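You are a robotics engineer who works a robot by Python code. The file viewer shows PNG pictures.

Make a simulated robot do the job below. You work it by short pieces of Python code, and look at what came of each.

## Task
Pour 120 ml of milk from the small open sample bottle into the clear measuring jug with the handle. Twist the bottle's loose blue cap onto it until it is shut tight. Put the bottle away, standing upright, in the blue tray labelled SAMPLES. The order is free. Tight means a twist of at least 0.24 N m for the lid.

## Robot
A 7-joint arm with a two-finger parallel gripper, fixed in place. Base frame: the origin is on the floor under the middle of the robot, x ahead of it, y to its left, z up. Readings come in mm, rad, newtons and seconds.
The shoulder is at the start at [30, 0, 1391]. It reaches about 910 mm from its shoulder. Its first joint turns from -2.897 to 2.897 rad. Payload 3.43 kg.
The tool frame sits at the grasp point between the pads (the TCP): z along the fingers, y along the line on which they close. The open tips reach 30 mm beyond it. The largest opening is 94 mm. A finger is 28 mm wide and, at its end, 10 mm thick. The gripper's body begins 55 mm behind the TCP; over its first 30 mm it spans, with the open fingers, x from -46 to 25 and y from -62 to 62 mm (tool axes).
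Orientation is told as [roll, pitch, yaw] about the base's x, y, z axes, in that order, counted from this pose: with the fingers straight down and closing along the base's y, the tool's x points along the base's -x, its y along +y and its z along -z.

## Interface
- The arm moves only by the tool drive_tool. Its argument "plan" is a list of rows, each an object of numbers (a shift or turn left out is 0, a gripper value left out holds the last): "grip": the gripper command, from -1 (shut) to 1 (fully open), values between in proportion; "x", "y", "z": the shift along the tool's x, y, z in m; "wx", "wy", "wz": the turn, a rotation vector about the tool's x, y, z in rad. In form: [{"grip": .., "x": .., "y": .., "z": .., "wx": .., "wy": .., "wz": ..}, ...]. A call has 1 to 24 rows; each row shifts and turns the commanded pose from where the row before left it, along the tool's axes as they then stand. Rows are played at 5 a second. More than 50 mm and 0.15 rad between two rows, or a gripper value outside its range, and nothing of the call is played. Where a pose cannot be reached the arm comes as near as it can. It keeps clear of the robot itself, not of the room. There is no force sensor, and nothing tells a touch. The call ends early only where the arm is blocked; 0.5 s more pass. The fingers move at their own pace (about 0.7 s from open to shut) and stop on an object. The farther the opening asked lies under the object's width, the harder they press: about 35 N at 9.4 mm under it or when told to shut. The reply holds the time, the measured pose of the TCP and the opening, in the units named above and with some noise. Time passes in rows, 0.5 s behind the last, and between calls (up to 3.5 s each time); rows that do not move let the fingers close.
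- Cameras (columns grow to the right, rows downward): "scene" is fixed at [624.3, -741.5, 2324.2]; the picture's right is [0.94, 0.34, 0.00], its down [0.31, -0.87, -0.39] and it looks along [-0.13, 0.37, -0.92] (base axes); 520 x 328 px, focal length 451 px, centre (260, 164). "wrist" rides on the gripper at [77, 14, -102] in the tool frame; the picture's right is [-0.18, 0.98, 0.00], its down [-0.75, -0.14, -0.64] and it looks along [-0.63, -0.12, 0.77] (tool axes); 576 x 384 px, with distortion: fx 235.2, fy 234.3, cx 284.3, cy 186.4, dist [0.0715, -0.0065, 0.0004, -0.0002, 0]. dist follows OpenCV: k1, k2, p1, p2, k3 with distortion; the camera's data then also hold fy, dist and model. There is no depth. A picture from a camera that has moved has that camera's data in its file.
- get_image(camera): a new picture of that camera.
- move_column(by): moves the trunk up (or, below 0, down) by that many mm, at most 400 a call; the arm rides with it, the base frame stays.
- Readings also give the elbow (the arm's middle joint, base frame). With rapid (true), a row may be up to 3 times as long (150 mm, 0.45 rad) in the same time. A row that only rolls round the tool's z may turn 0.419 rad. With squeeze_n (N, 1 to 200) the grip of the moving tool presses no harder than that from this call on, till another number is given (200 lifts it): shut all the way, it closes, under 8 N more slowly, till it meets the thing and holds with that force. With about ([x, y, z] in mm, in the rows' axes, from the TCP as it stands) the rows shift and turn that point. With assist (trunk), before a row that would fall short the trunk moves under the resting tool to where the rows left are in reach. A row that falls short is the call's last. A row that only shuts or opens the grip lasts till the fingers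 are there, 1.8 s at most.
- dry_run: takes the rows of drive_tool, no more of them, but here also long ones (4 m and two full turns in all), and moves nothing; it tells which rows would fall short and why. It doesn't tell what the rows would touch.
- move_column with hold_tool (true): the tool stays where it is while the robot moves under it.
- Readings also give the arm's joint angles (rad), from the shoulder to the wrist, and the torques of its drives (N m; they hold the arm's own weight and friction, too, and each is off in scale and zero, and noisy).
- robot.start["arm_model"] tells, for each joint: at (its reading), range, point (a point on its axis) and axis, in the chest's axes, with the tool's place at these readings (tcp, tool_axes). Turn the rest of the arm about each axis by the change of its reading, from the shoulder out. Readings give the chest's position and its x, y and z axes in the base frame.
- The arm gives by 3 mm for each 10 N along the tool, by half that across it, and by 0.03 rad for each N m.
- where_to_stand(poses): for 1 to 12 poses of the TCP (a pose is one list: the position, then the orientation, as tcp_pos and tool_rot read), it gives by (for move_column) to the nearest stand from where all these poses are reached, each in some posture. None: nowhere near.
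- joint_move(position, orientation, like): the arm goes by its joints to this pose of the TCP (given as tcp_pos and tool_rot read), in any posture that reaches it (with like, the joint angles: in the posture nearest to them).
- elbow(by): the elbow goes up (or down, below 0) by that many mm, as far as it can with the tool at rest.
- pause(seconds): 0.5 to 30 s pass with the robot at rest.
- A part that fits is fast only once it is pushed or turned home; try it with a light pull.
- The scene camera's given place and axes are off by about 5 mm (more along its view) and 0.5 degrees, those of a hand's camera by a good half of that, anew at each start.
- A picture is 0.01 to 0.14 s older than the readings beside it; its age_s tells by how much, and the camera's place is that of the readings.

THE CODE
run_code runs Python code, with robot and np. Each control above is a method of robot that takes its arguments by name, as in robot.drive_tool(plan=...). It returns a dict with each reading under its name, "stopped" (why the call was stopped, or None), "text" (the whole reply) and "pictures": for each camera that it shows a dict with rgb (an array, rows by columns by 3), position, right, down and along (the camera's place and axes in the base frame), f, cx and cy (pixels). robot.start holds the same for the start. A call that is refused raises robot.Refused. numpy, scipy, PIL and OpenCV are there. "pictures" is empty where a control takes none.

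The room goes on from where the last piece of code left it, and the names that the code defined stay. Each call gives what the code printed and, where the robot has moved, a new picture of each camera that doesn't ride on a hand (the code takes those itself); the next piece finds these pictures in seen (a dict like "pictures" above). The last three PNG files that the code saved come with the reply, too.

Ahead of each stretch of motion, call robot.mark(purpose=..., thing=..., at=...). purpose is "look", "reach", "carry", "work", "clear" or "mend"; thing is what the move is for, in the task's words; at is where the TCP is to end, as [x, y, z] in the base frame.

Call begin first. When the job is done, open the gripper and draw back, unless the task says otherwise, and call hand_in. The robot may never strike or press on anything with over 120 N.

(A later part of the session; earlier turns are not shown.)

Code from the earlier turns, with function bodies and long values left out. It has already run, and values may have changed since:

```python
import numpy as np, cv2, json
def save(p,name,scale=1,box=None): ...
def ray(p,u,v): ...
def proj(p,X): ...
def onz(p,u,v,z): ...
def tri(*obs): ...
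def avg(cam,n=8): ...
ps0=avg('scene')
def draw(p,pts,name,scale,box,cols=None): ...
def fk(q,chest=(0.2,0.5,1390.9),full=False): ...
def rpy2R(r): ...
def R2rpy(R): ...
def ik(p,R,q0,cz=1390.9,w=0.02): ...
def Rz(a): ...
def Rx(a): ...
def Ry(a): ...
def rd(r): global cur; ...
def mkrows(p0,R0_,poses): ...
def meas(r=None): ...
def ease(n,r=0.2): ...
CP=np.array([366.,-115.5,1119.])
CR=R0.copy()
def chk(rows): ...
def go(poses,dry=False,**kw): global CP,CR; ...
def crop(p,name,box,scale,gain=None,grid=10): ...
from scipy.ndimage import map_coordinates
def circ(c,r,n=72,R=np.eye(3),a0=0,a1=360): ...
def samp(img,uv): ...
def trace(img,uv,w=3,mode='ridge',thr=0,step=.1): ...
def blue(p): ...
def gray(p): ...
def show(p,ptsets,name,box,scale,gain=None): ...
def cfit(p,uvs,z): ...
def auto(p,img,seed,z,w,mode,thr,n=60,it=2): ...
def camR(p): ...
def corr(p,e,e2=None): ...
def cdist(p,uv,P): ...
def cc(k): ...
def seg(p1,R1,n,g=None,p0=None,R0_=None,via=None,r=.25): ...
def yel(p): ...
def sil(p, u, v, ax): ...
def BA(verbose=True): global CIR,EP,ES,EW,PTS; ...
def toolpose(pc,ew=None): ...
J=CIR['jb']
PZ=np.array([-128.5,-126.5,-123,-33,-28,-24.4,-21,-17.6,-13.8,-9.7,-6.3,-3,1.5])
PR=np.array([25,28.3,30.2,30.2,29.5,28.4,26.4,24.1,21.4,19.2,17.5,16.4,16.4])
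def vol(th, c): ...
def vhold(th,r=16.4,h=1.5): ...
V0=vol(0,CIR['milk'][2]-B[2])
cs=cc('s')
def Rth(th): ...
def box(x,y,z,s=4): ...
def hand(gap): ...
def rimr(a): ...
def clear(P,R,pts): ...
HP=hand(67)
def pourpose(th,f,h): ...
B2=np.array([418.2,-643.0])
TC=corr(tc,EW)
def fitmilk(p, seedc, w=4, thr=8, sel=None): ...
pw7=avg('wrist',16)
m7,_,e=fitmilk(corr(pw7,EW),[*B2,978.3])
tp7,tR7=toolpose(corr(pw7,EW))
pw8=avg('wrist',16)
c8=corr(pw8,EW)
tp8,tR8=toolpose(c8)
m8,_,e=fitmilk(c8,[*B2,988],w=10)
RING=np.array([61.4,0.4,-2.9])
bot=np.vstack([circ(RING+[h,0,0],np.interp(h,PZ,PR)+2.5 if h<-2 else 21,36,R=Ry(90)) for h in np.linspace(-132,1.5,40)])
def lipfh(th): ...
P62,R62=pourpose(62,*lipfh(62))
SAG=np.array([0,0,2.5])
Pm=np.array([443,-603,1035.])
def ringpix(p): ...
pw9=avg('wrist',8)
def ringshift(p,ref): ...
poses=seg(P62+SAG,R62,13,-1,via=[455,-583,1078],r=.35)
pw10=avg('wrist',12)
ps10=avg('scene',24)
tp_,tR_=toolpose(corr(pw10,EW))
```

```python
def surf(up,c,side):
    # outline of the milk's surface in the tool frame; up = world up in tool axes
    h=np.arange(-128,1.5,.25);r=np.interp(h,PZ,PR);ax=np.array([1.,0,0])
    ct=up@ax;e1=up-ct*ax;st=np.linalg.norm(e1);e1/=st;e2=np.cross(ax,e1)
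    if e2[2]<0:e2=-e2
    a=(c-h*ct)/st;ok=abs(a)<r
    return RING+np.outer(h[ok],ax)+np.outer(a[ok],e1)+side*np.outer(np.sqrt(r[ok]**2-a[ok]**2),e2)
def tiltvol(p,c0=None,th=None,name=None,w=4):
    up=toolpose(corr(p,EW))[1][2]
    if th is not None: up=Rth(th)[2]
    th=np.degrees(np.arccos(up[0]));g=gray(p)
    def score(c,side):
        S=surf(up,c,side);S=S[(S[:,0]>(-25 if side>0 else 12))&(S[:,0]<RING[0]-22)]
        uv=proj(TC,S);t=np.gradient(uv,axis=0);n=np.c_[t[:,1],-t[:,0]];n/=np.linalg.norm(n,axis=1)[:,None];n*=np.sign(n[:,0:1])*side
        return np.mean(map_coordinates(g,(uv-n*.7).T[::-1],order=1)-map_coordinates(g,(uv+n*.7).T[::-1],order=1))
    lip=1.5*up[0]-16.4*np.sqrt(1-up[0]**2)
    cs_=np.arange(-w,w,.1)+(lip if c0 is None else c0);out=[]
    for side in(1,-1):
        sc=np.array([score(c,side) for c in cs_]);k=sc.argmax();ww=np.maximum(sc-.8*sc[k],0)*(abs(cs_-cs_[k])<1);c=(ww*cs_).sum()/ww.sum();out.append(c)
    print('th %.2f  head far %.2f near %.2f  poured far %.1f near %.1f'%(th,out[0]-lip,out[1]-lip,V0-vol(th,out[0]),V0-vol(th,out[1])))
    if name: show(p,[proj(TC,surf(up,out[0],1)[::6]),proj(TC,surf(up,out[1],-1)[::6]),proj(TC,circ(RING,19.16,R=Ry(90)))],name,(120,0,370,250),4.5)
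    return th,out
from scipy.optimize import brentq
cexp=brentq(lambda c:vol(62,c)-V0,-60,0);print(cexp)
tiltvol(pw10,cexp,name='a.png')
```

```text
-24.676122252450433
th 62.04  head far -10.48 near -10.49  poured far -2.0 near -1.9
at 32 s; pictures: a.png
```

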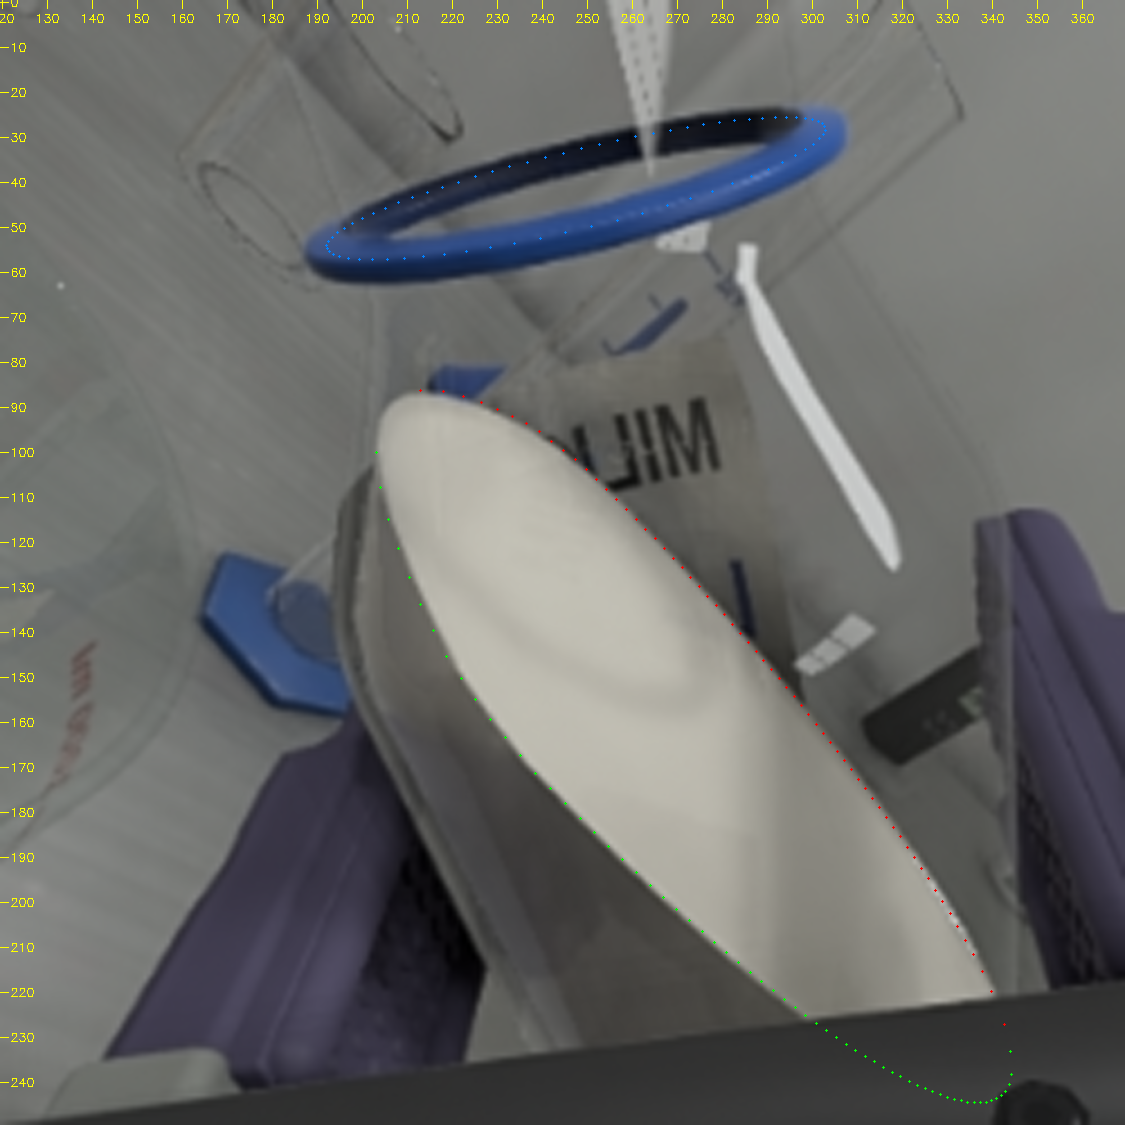

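```python
def tiltrows(ths):
    out=[]
    for th in ths:
        P,R=pourpose(th,*lipfh(th));out.append((P+SAG,R,-1))
    return out
def wp(): return robot.get_image(camera='wrist')['pictures']['wrist']
robot.mark(purpose='work',thing='pour 120 ml of milk into the measuring jug',at=pourpose(84,*lipfh(84))[0].round().tolist())
ths=[62.8,64.3,66,67.6,69.1,70.5,71.8,73,74.2,75.4,76.5,77.6,78.7,79.7,80.6,81.4,82]
go(tiltrows(ths))
pw11=wp();ps11=robot.get_image(camera='scene')['pictures']['scene']
_,o=tiltvol(pw11,-12,name='a.png',w=7)
save(pw11,'b.png',2.5);_=crop(ps11,'c.png',(190,190,300,300),9)
```

```text
t 36.0 tcp [477.1, -534.5, 1088.6] rot [1.571, 0.136, -1.748] gap 65.9 stopped None 
 q [1.051, 0.984, -0.096, 1.517, 2.149, 1.257, -0.857] tau [0.47, -24.9, 0.36, -7.36, 0.96, 1.43, -0.03] chest 1163.3
 err [ 0.8  1.6 -0.2] [-0.21  0.02 -0.15]
th 82.13  head far 9.32 near 10.94  poured far 26.7 near 15.0
at 36 s; pictures: scene, a.png, b.png, c.png
```

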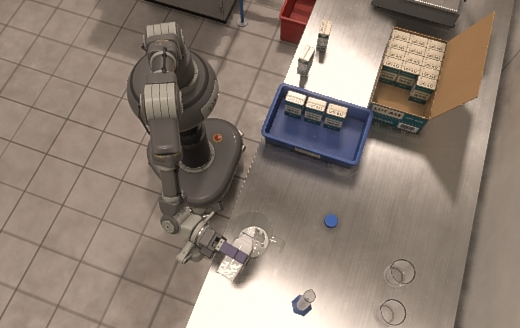

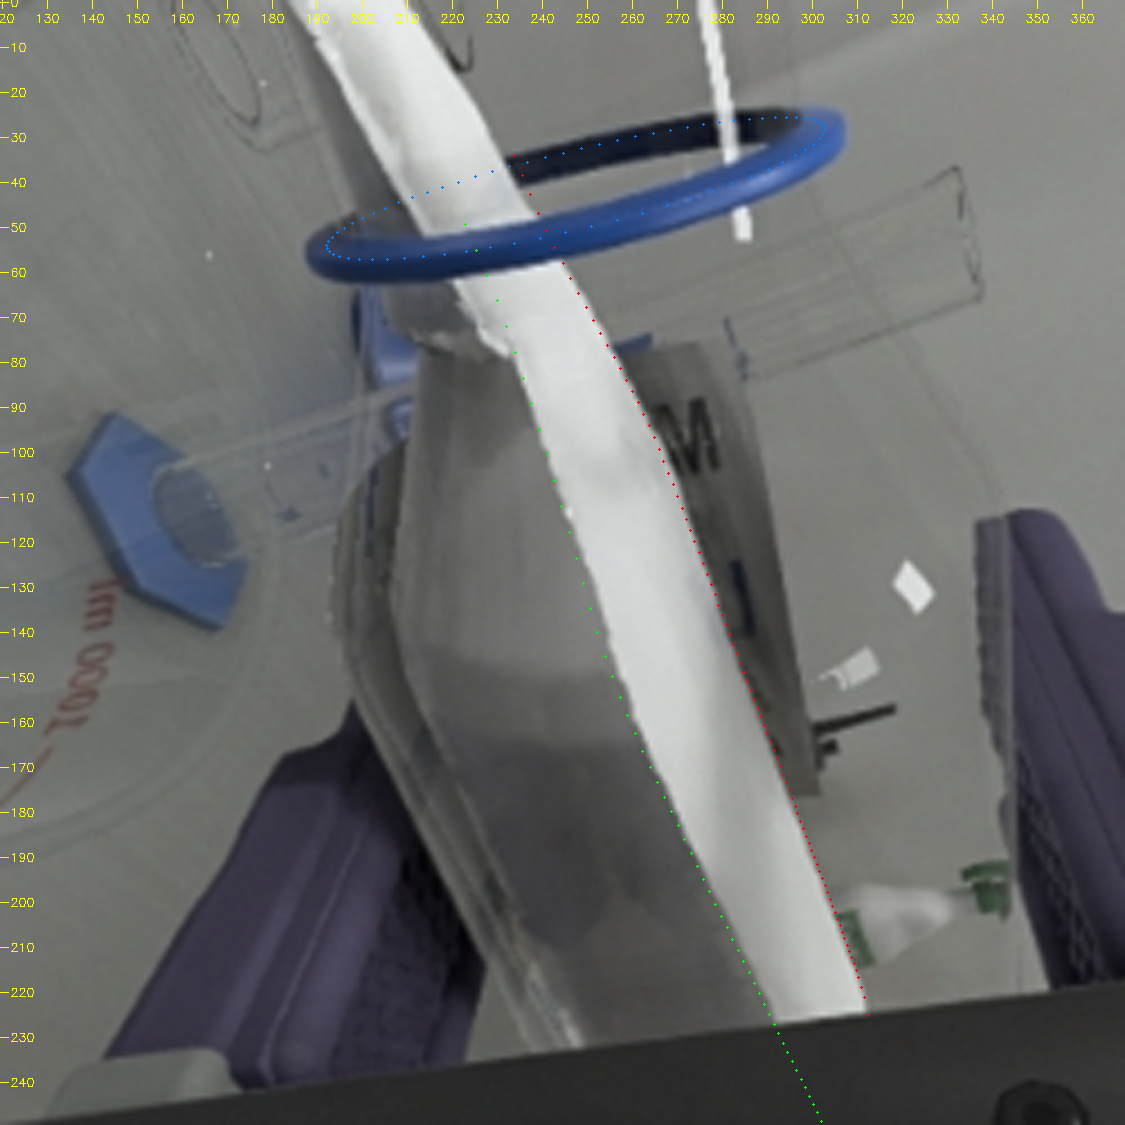

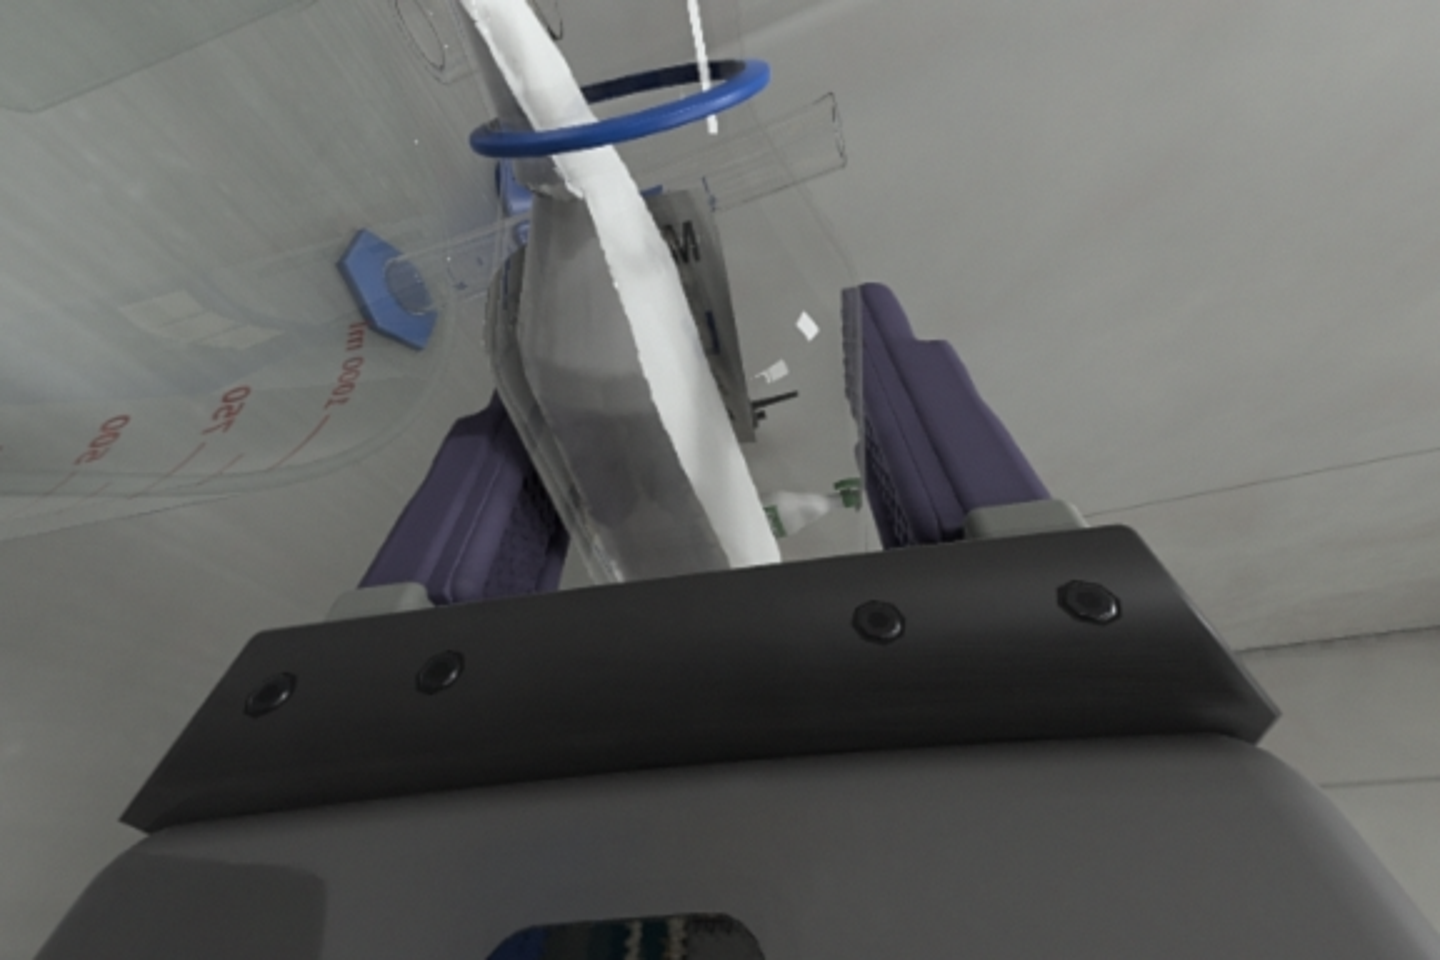

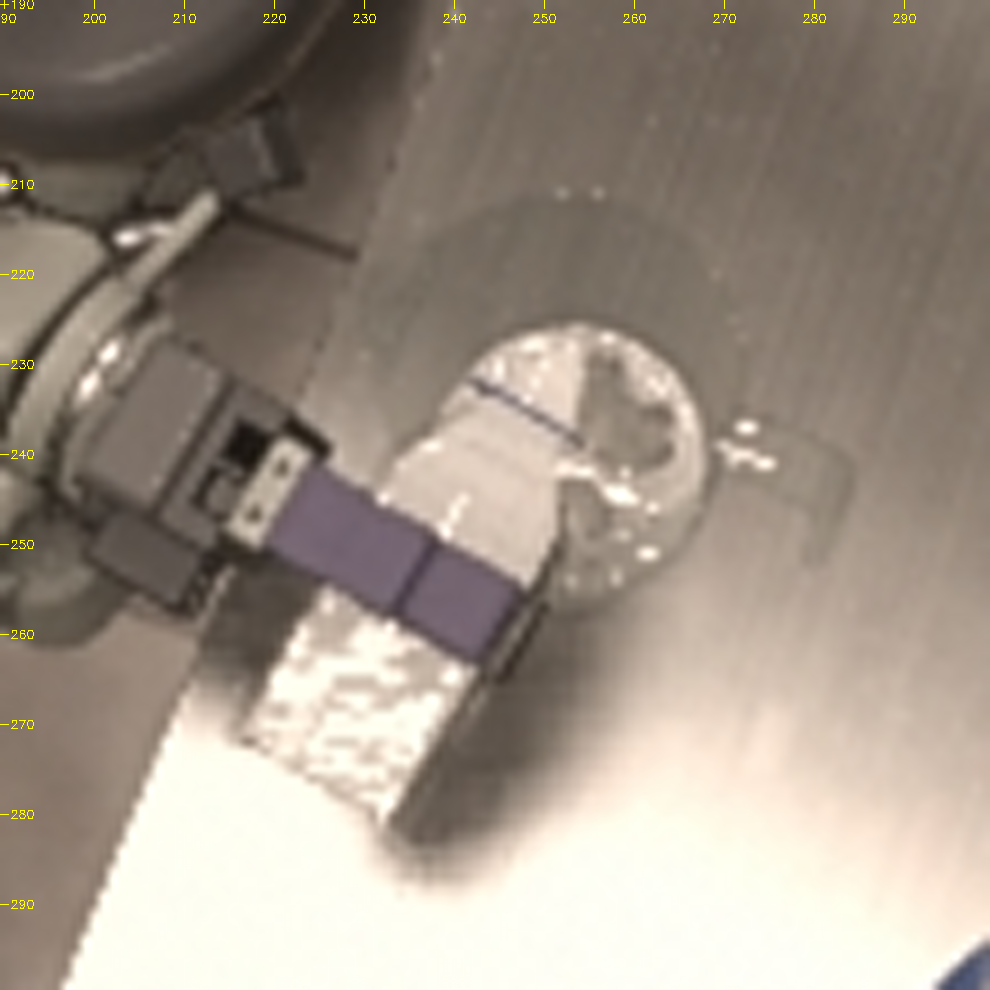

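```python
def wpt():
    r=robot.get_image(camera='wrist');return r['pictures']['wrist'],r['taken']
pw12,tk=wpt();print(tk)
tiltvol(pw12,-11,name='a.png',w=7)
_=crop(robot.get_image(camera='scene')['pictures']['scene'],'c.png',(190,190,300,300),9)
```

```text
th 82.11  head far 4.68 near 6.75  poured far 60.3 near 45.3
at 41 s; pictures: a.png, c.png
```

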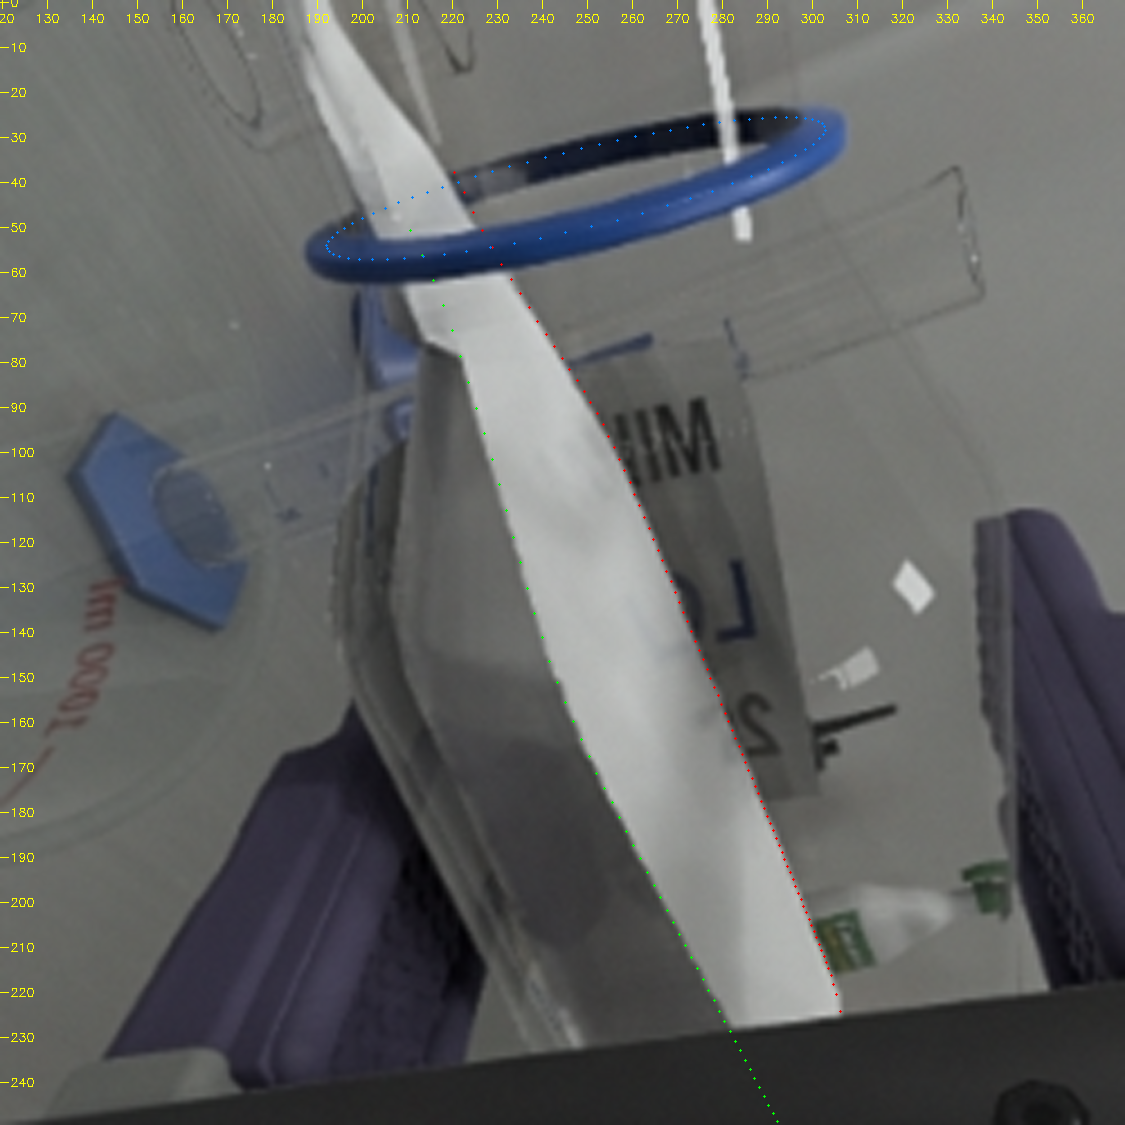

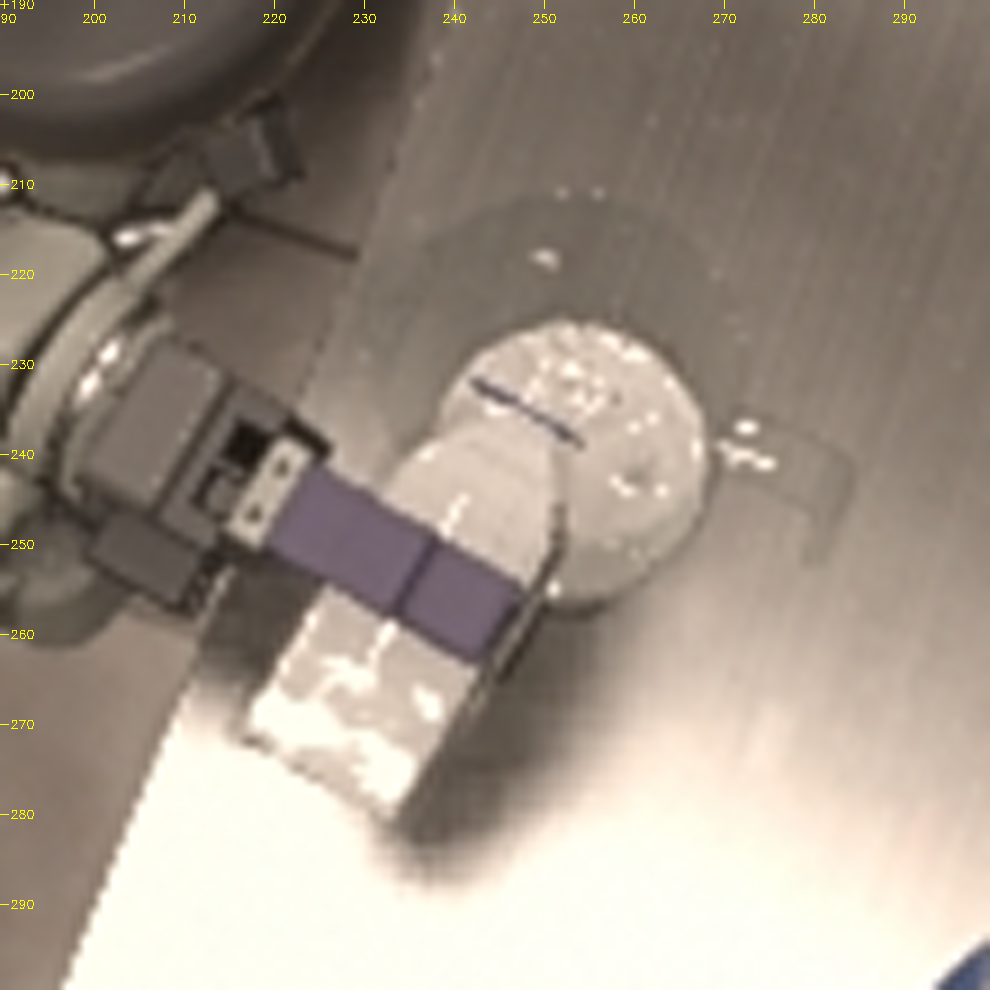

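```python
import time,io,contextlib
def quiet(f,*a,**k):
    with contextlib.redirect_stdout(io.StringIO()): return f(*a,**k)
HIST=[]
def est():
    p=wp();th,o=quiet(tiltvol,p,-11.5,w=7);c=o[0]+.36*(o[1]-o[0]);lip=1.5*np.cos(np.radians(th))-16.4*np.sin(np.radians(th))
    v=V0-vol(th,c);HIST.append((cur['t'],th,c-lip,o[1]-o[0],v,p));print('t %.1f th %.2f head %.2f diff %.2f poured %.1f'%HIST[-1][:5]);return v,c-lip,o[1]-o[0]
th=86.
quiet(go,tiltrows([82.6,83.5,84.4,85.3,86]))
for i in range(14):
    v,h,d=est()
    if v>=97 or not(-1<d<4.5): break
    if h<7: th=min(th+.8,87.6)
    quiet(go,tiltrows([th]))
quiet(go,tiltrows([th-3,th-8,th-12,th-14.5,72]))
print(cur['t']);p=wp();tiltvol(p,-23,name='a.png',w=8)
_=crop(robot.get_image(camera='scene')['pictures']['scene'],'c.png',(190,190,300,300),9)
tiltvol(HIST[-1][5],-11.5,name='b.png',w=7)
```

```text
t 46.0 th 85.87 head 7.83 diff 2.66 poured 70.9
t 46.6 th 85.85 head 6.75 diff 2.44 poured 78.5
t 47.8 th 86.72 head 6.31 diff 2.53 poured 89.3
t 48.9 th 87.38 head 6.08 diff 1.70 poured 96.6
t 49.5 th 87.38 head 5.43 diff 2.09 poured 101.1
51.2
th 72.13  head far -6.09 near -11.36  poured far 46.8 near 81.4
th 87.38  head far 4.68 near 6.77  poured far 106.3 near 91.7
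at 51 s; pictures: scene, a.png, c.png, b.png
```

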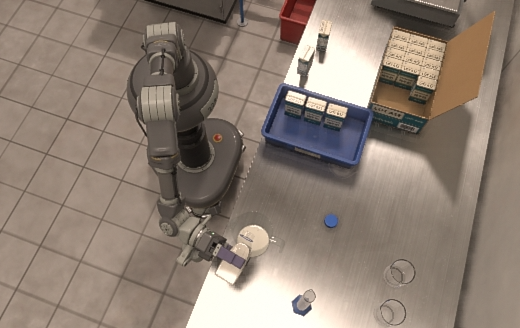

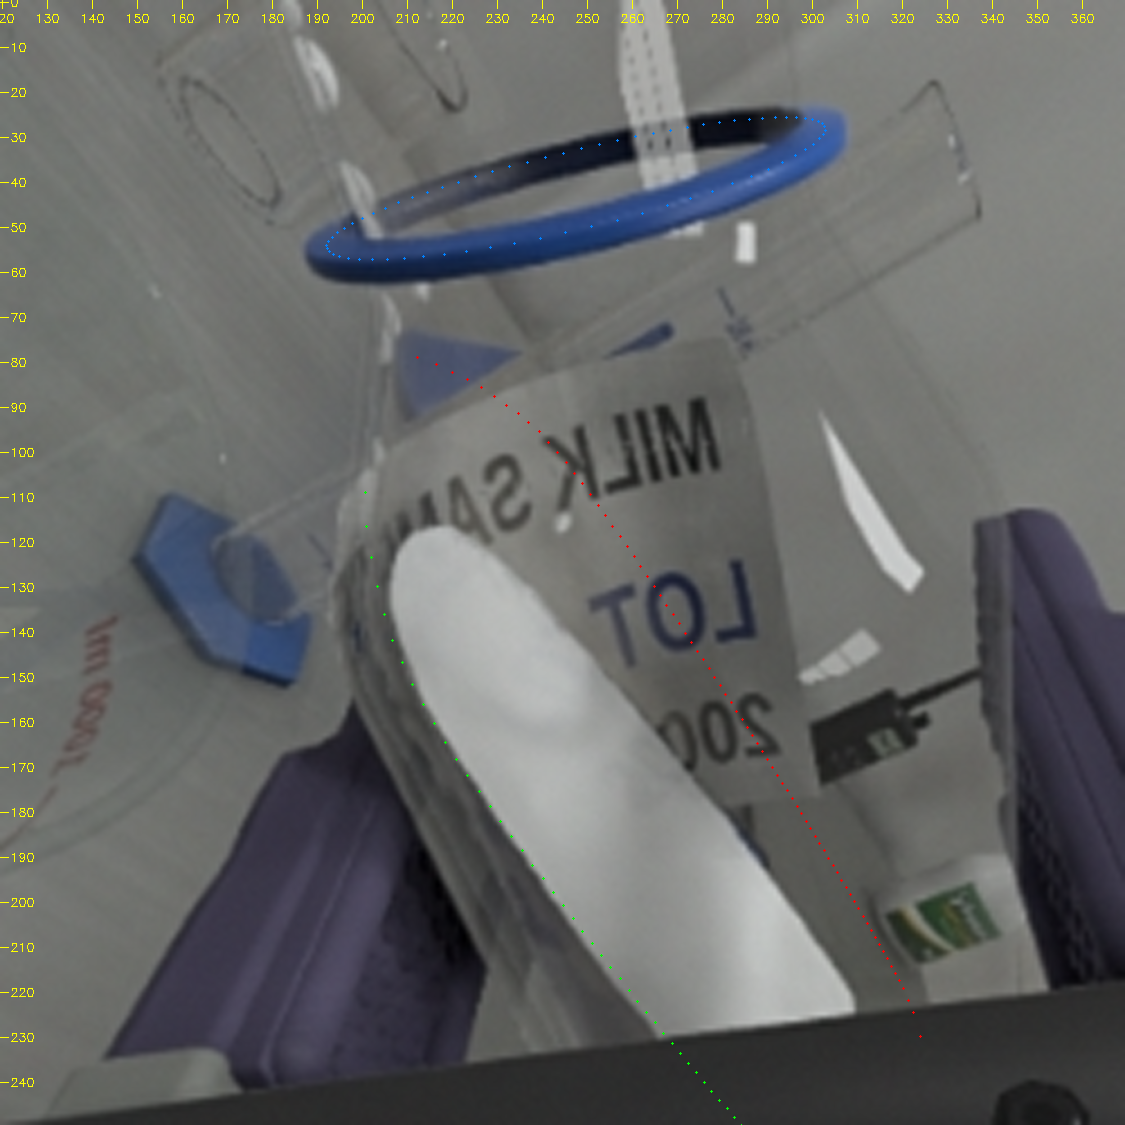

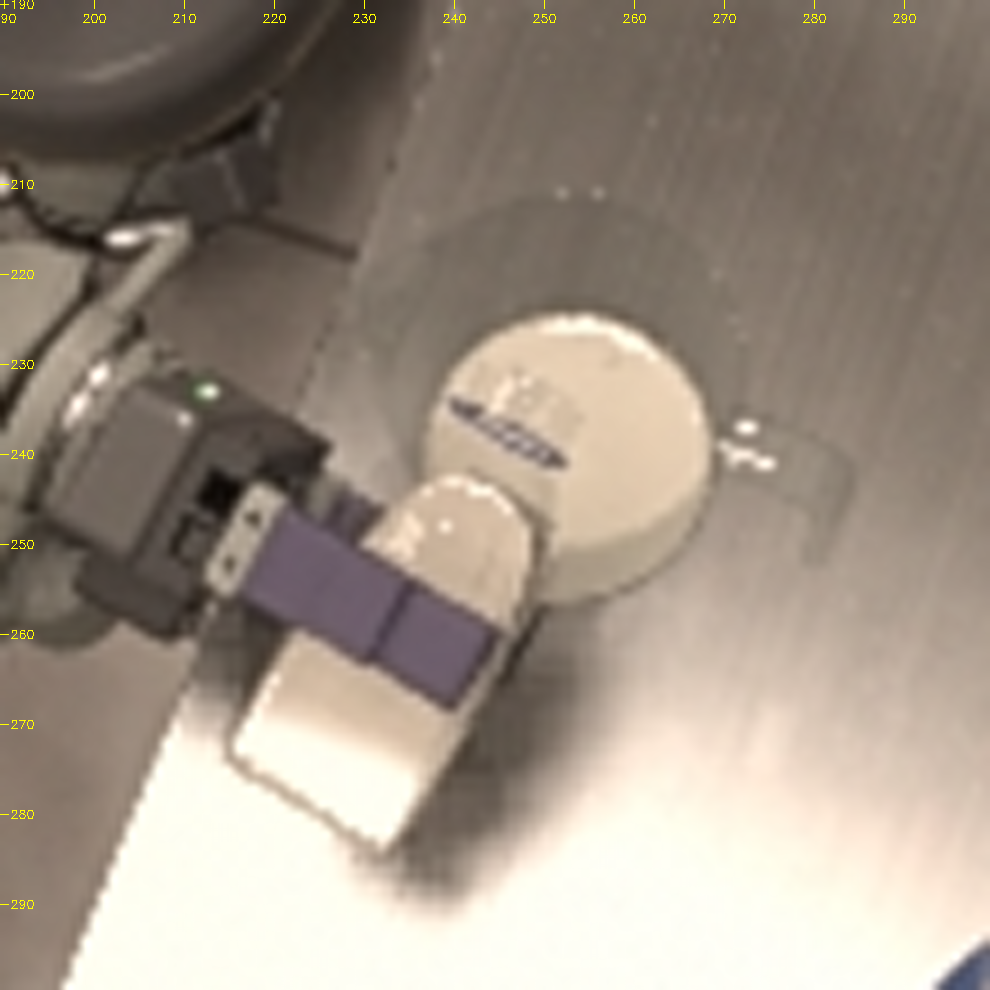

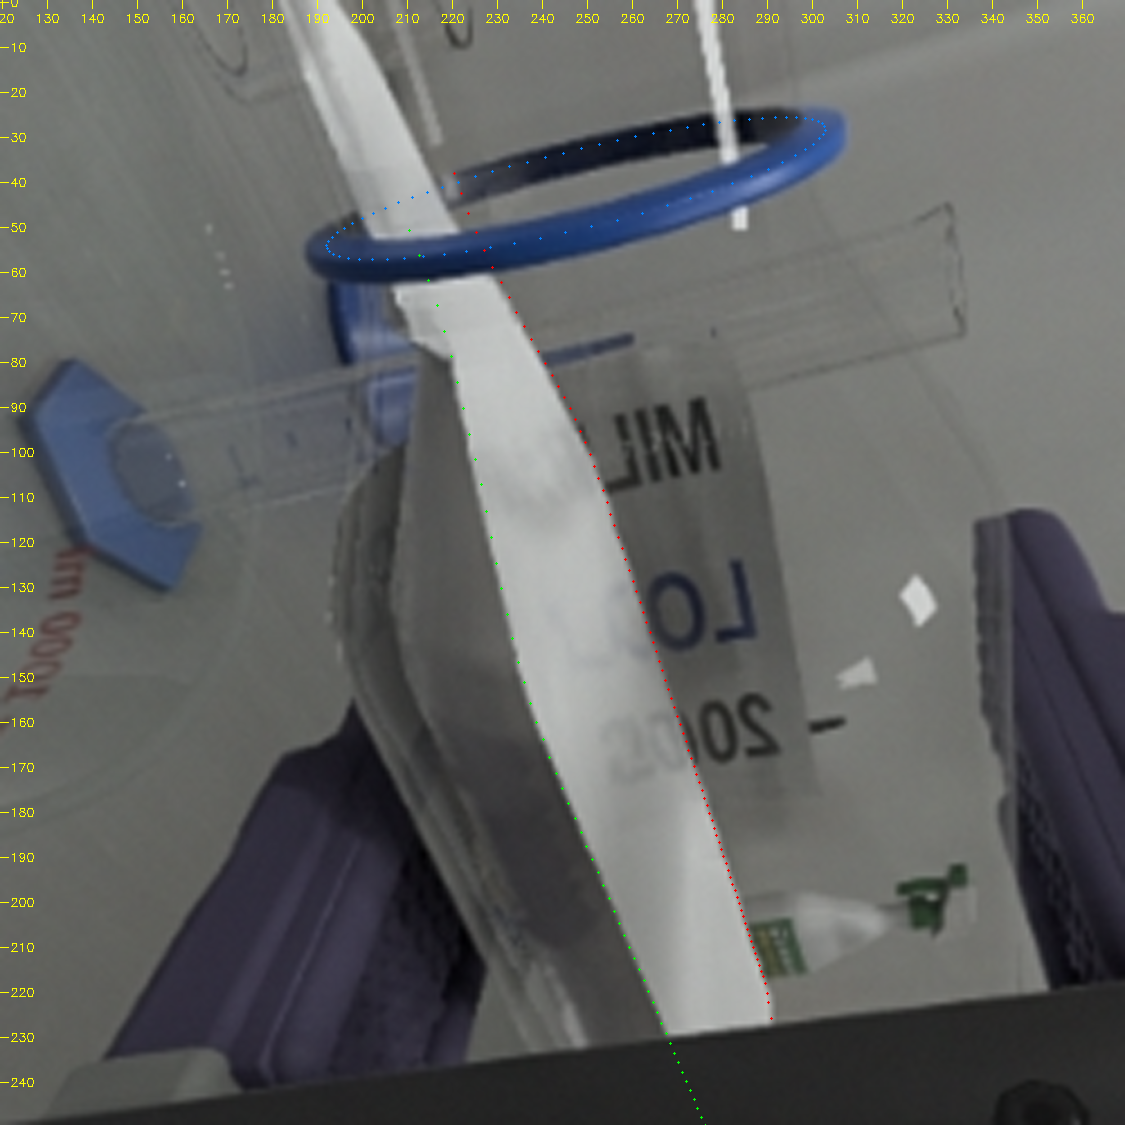

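```python
pw13=avg('wrist',8);tiltvol(pw13,-29,name='a.png',w=6)
ps13=avg('scene',24);_=crop(ps13,'c.png',(220,205,290,275),14)
save(pw13,'b.png',2.5)
```

```text
th 72.14  head far -14.25 near -13.28  poured far 99.6 near 93.6
at 51 s; pictures: a.png, c.png, b.png
```

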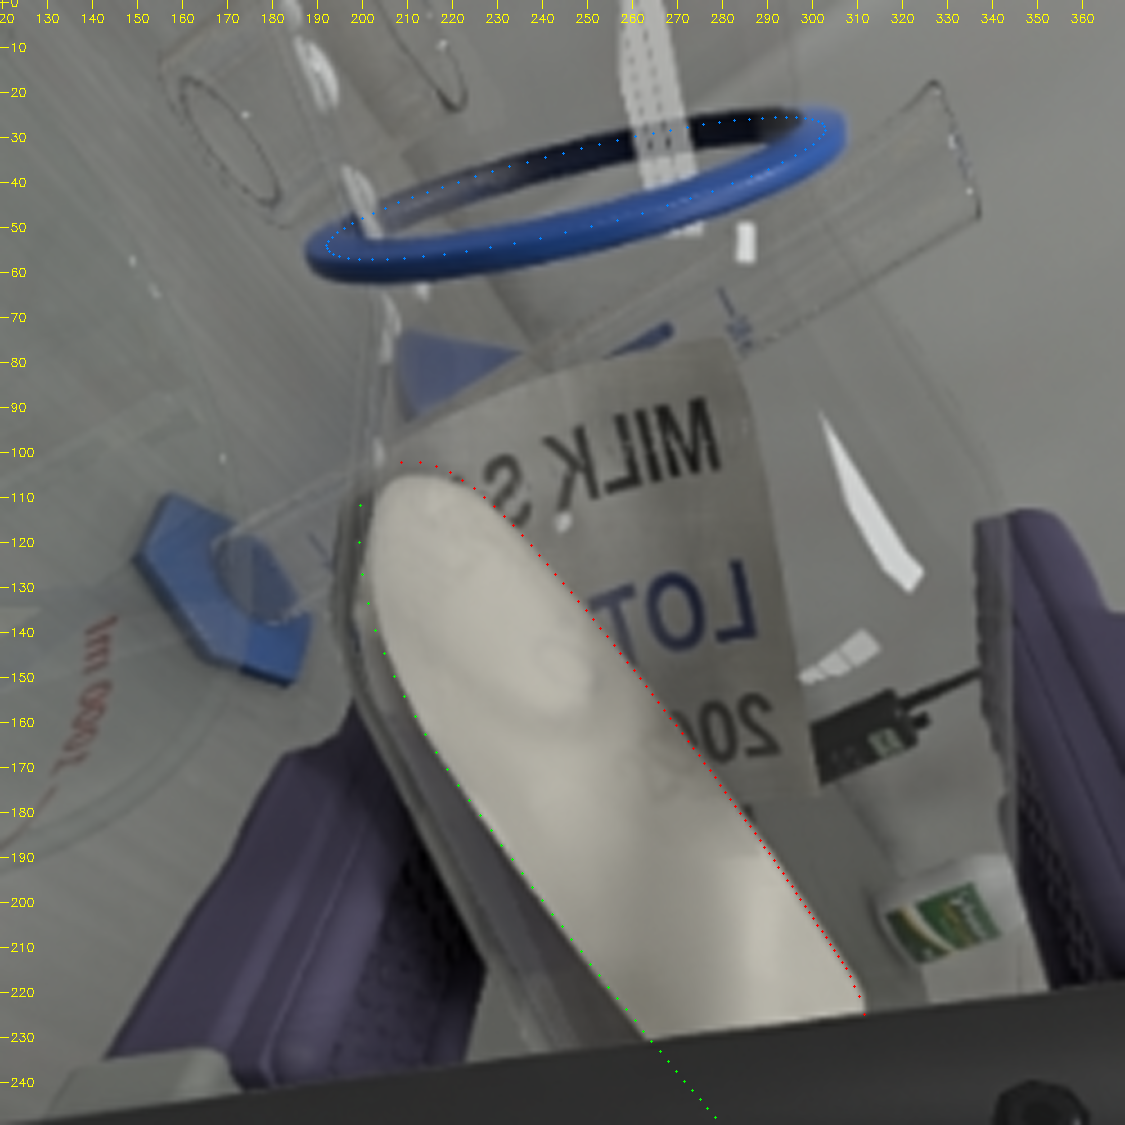

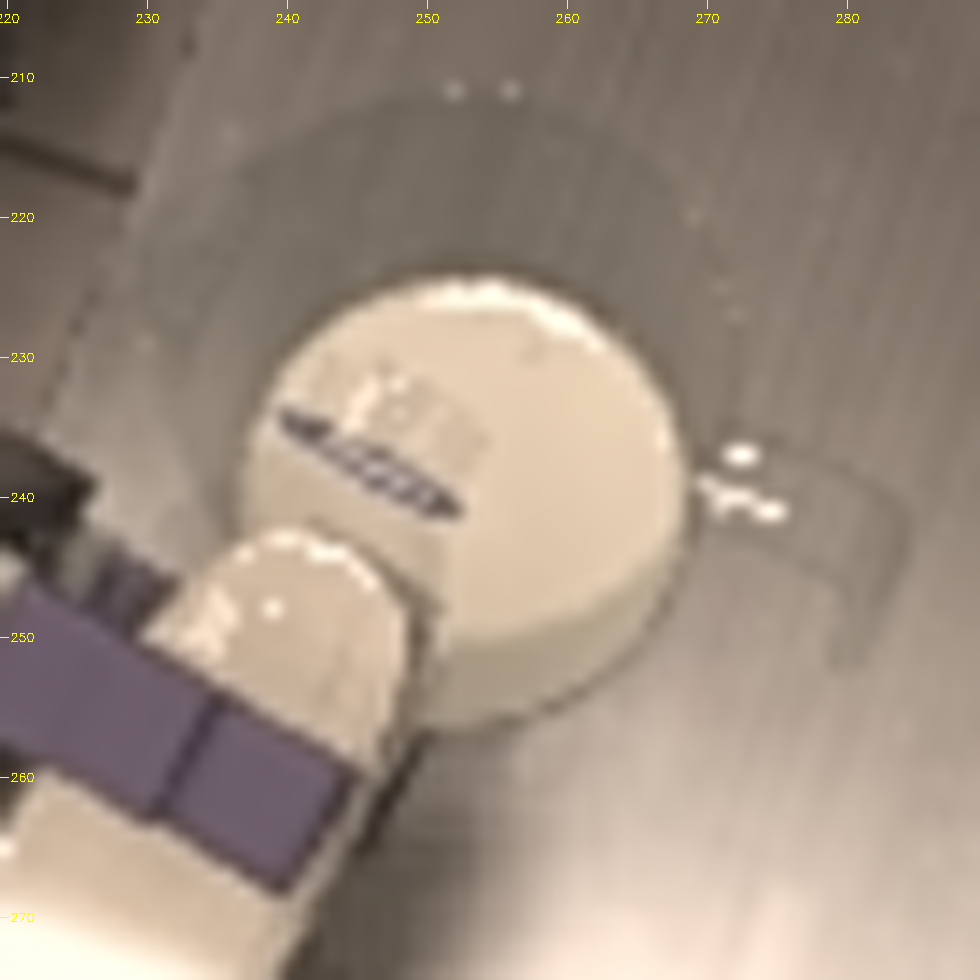

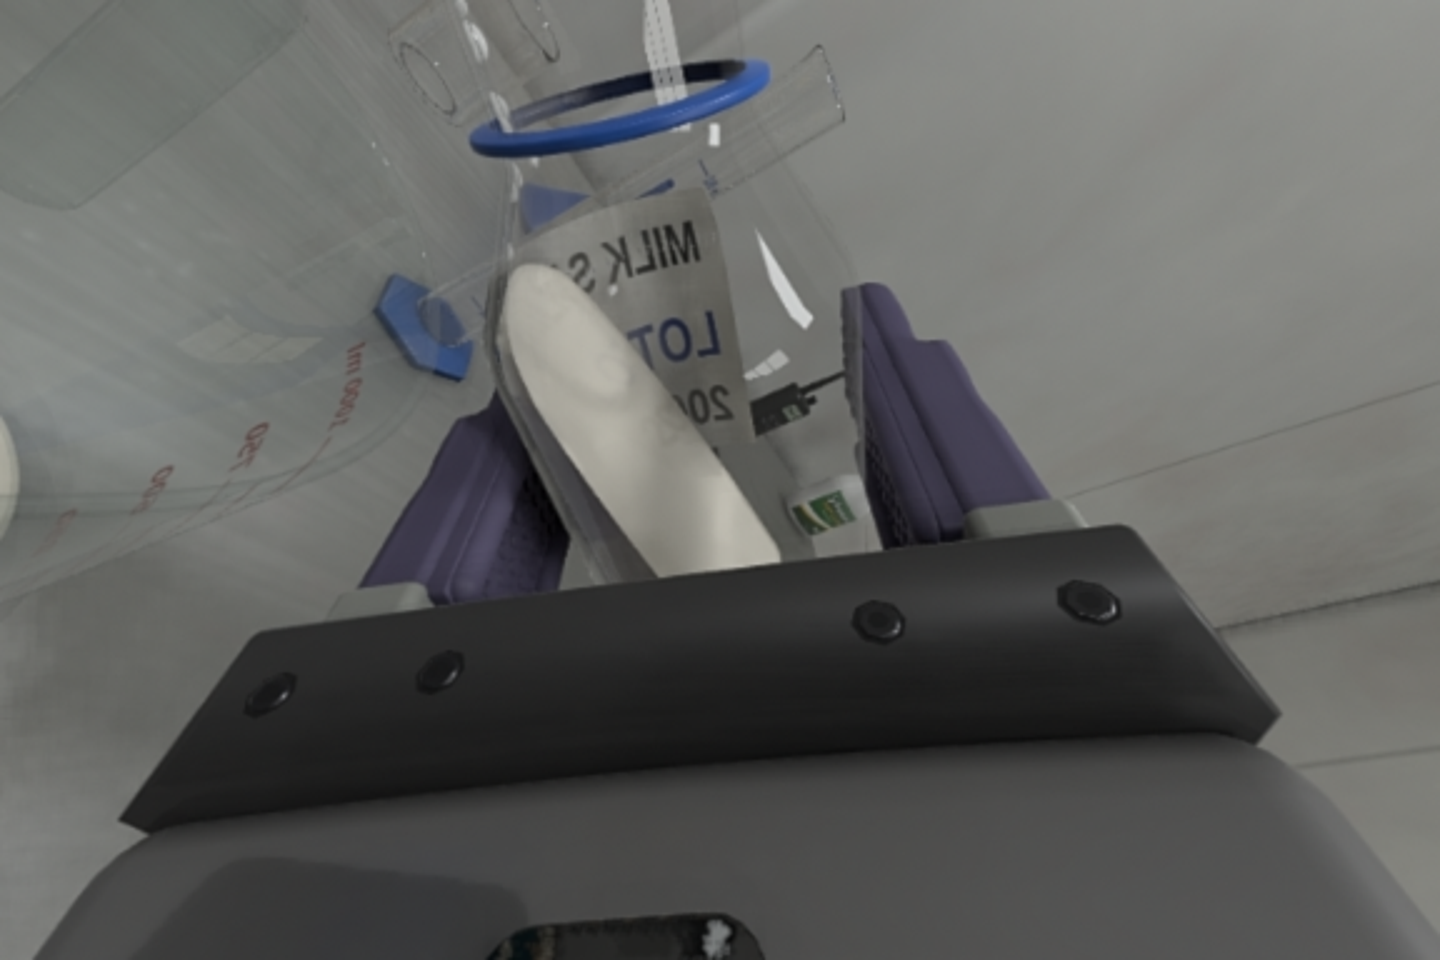

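```python
rd(robot.pause(seconds=1.5))
pw14=avg('wrist',8);tiltvol(pw14,-29,name='a.png',w=6)
ps14=avg('scene',24)
def rj(z): return 50.5+(z-937.7)*.066
def vjug(z): 
    zz=np.linspace(z,937.7,50);return 250-np.trapezoid(np.pi*rj(zz)**2,zz)/1000
cs14=corr(ps14,ES)
u=trace(gray(ps14),proj(cs14,circ([*J[:2],919],49.3,120)),2,'edge',8);u=u[(u[:,1]<243)&((u[:,0]>245)|(u[:,1]<233))]
for z in(912,916,920,924):
    c,r=cfit(cs14,u,z);print(z,c-np.r_[J[:2],z],round(r,2),round(rj(z),2),round(vjug(z),1))
u0=trace(-gray(ps0),proj(cs,circ(J[:3],J[3],120)),1.5,'ridge',4);print('base',cfit(cs,u0,J[2]),J,len(u0))
_=show(ps14,[u],'c.png',(220,205,290,275),14)
_=crop(pw14,'b.png',(0,140,80,250),9,(1,99))
```

```text
t 53.0 tcp [476.0, -542.1, 1086.0] rot [1.572, 0.312, -1.747] gap 65.8 stopped None 
 q [1.079, 1.0, -0.065, 1.485, 2.124, 1.241, -0.681] tau [0.8, -24.15, 1.03, -7.29, 0.82, 1.24, -0.01] chest 1163.3
th 72.18  head far -14.21 near -13.14  poured far 99.7 near 93.0
912 [-0.7   1.65  0.  ] 48.94 48.8 50.9
916 [-0.31  0.81  0.  ] 48.8 49.07 81.0
920 [ 0.08 -0.03  0.  ] 48.67 49.33 111.4
924 [ 0.47 -0.87  0.  ] 48.53 49.6 142.2
base (array([ 485.72, -448.09,  900.34]), np.float64(40.528097656063935)) [ 486.05 -448.06  900.34   40.12] 77
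at 53 s; pictures: scene, a.png, c.png, b.png
```

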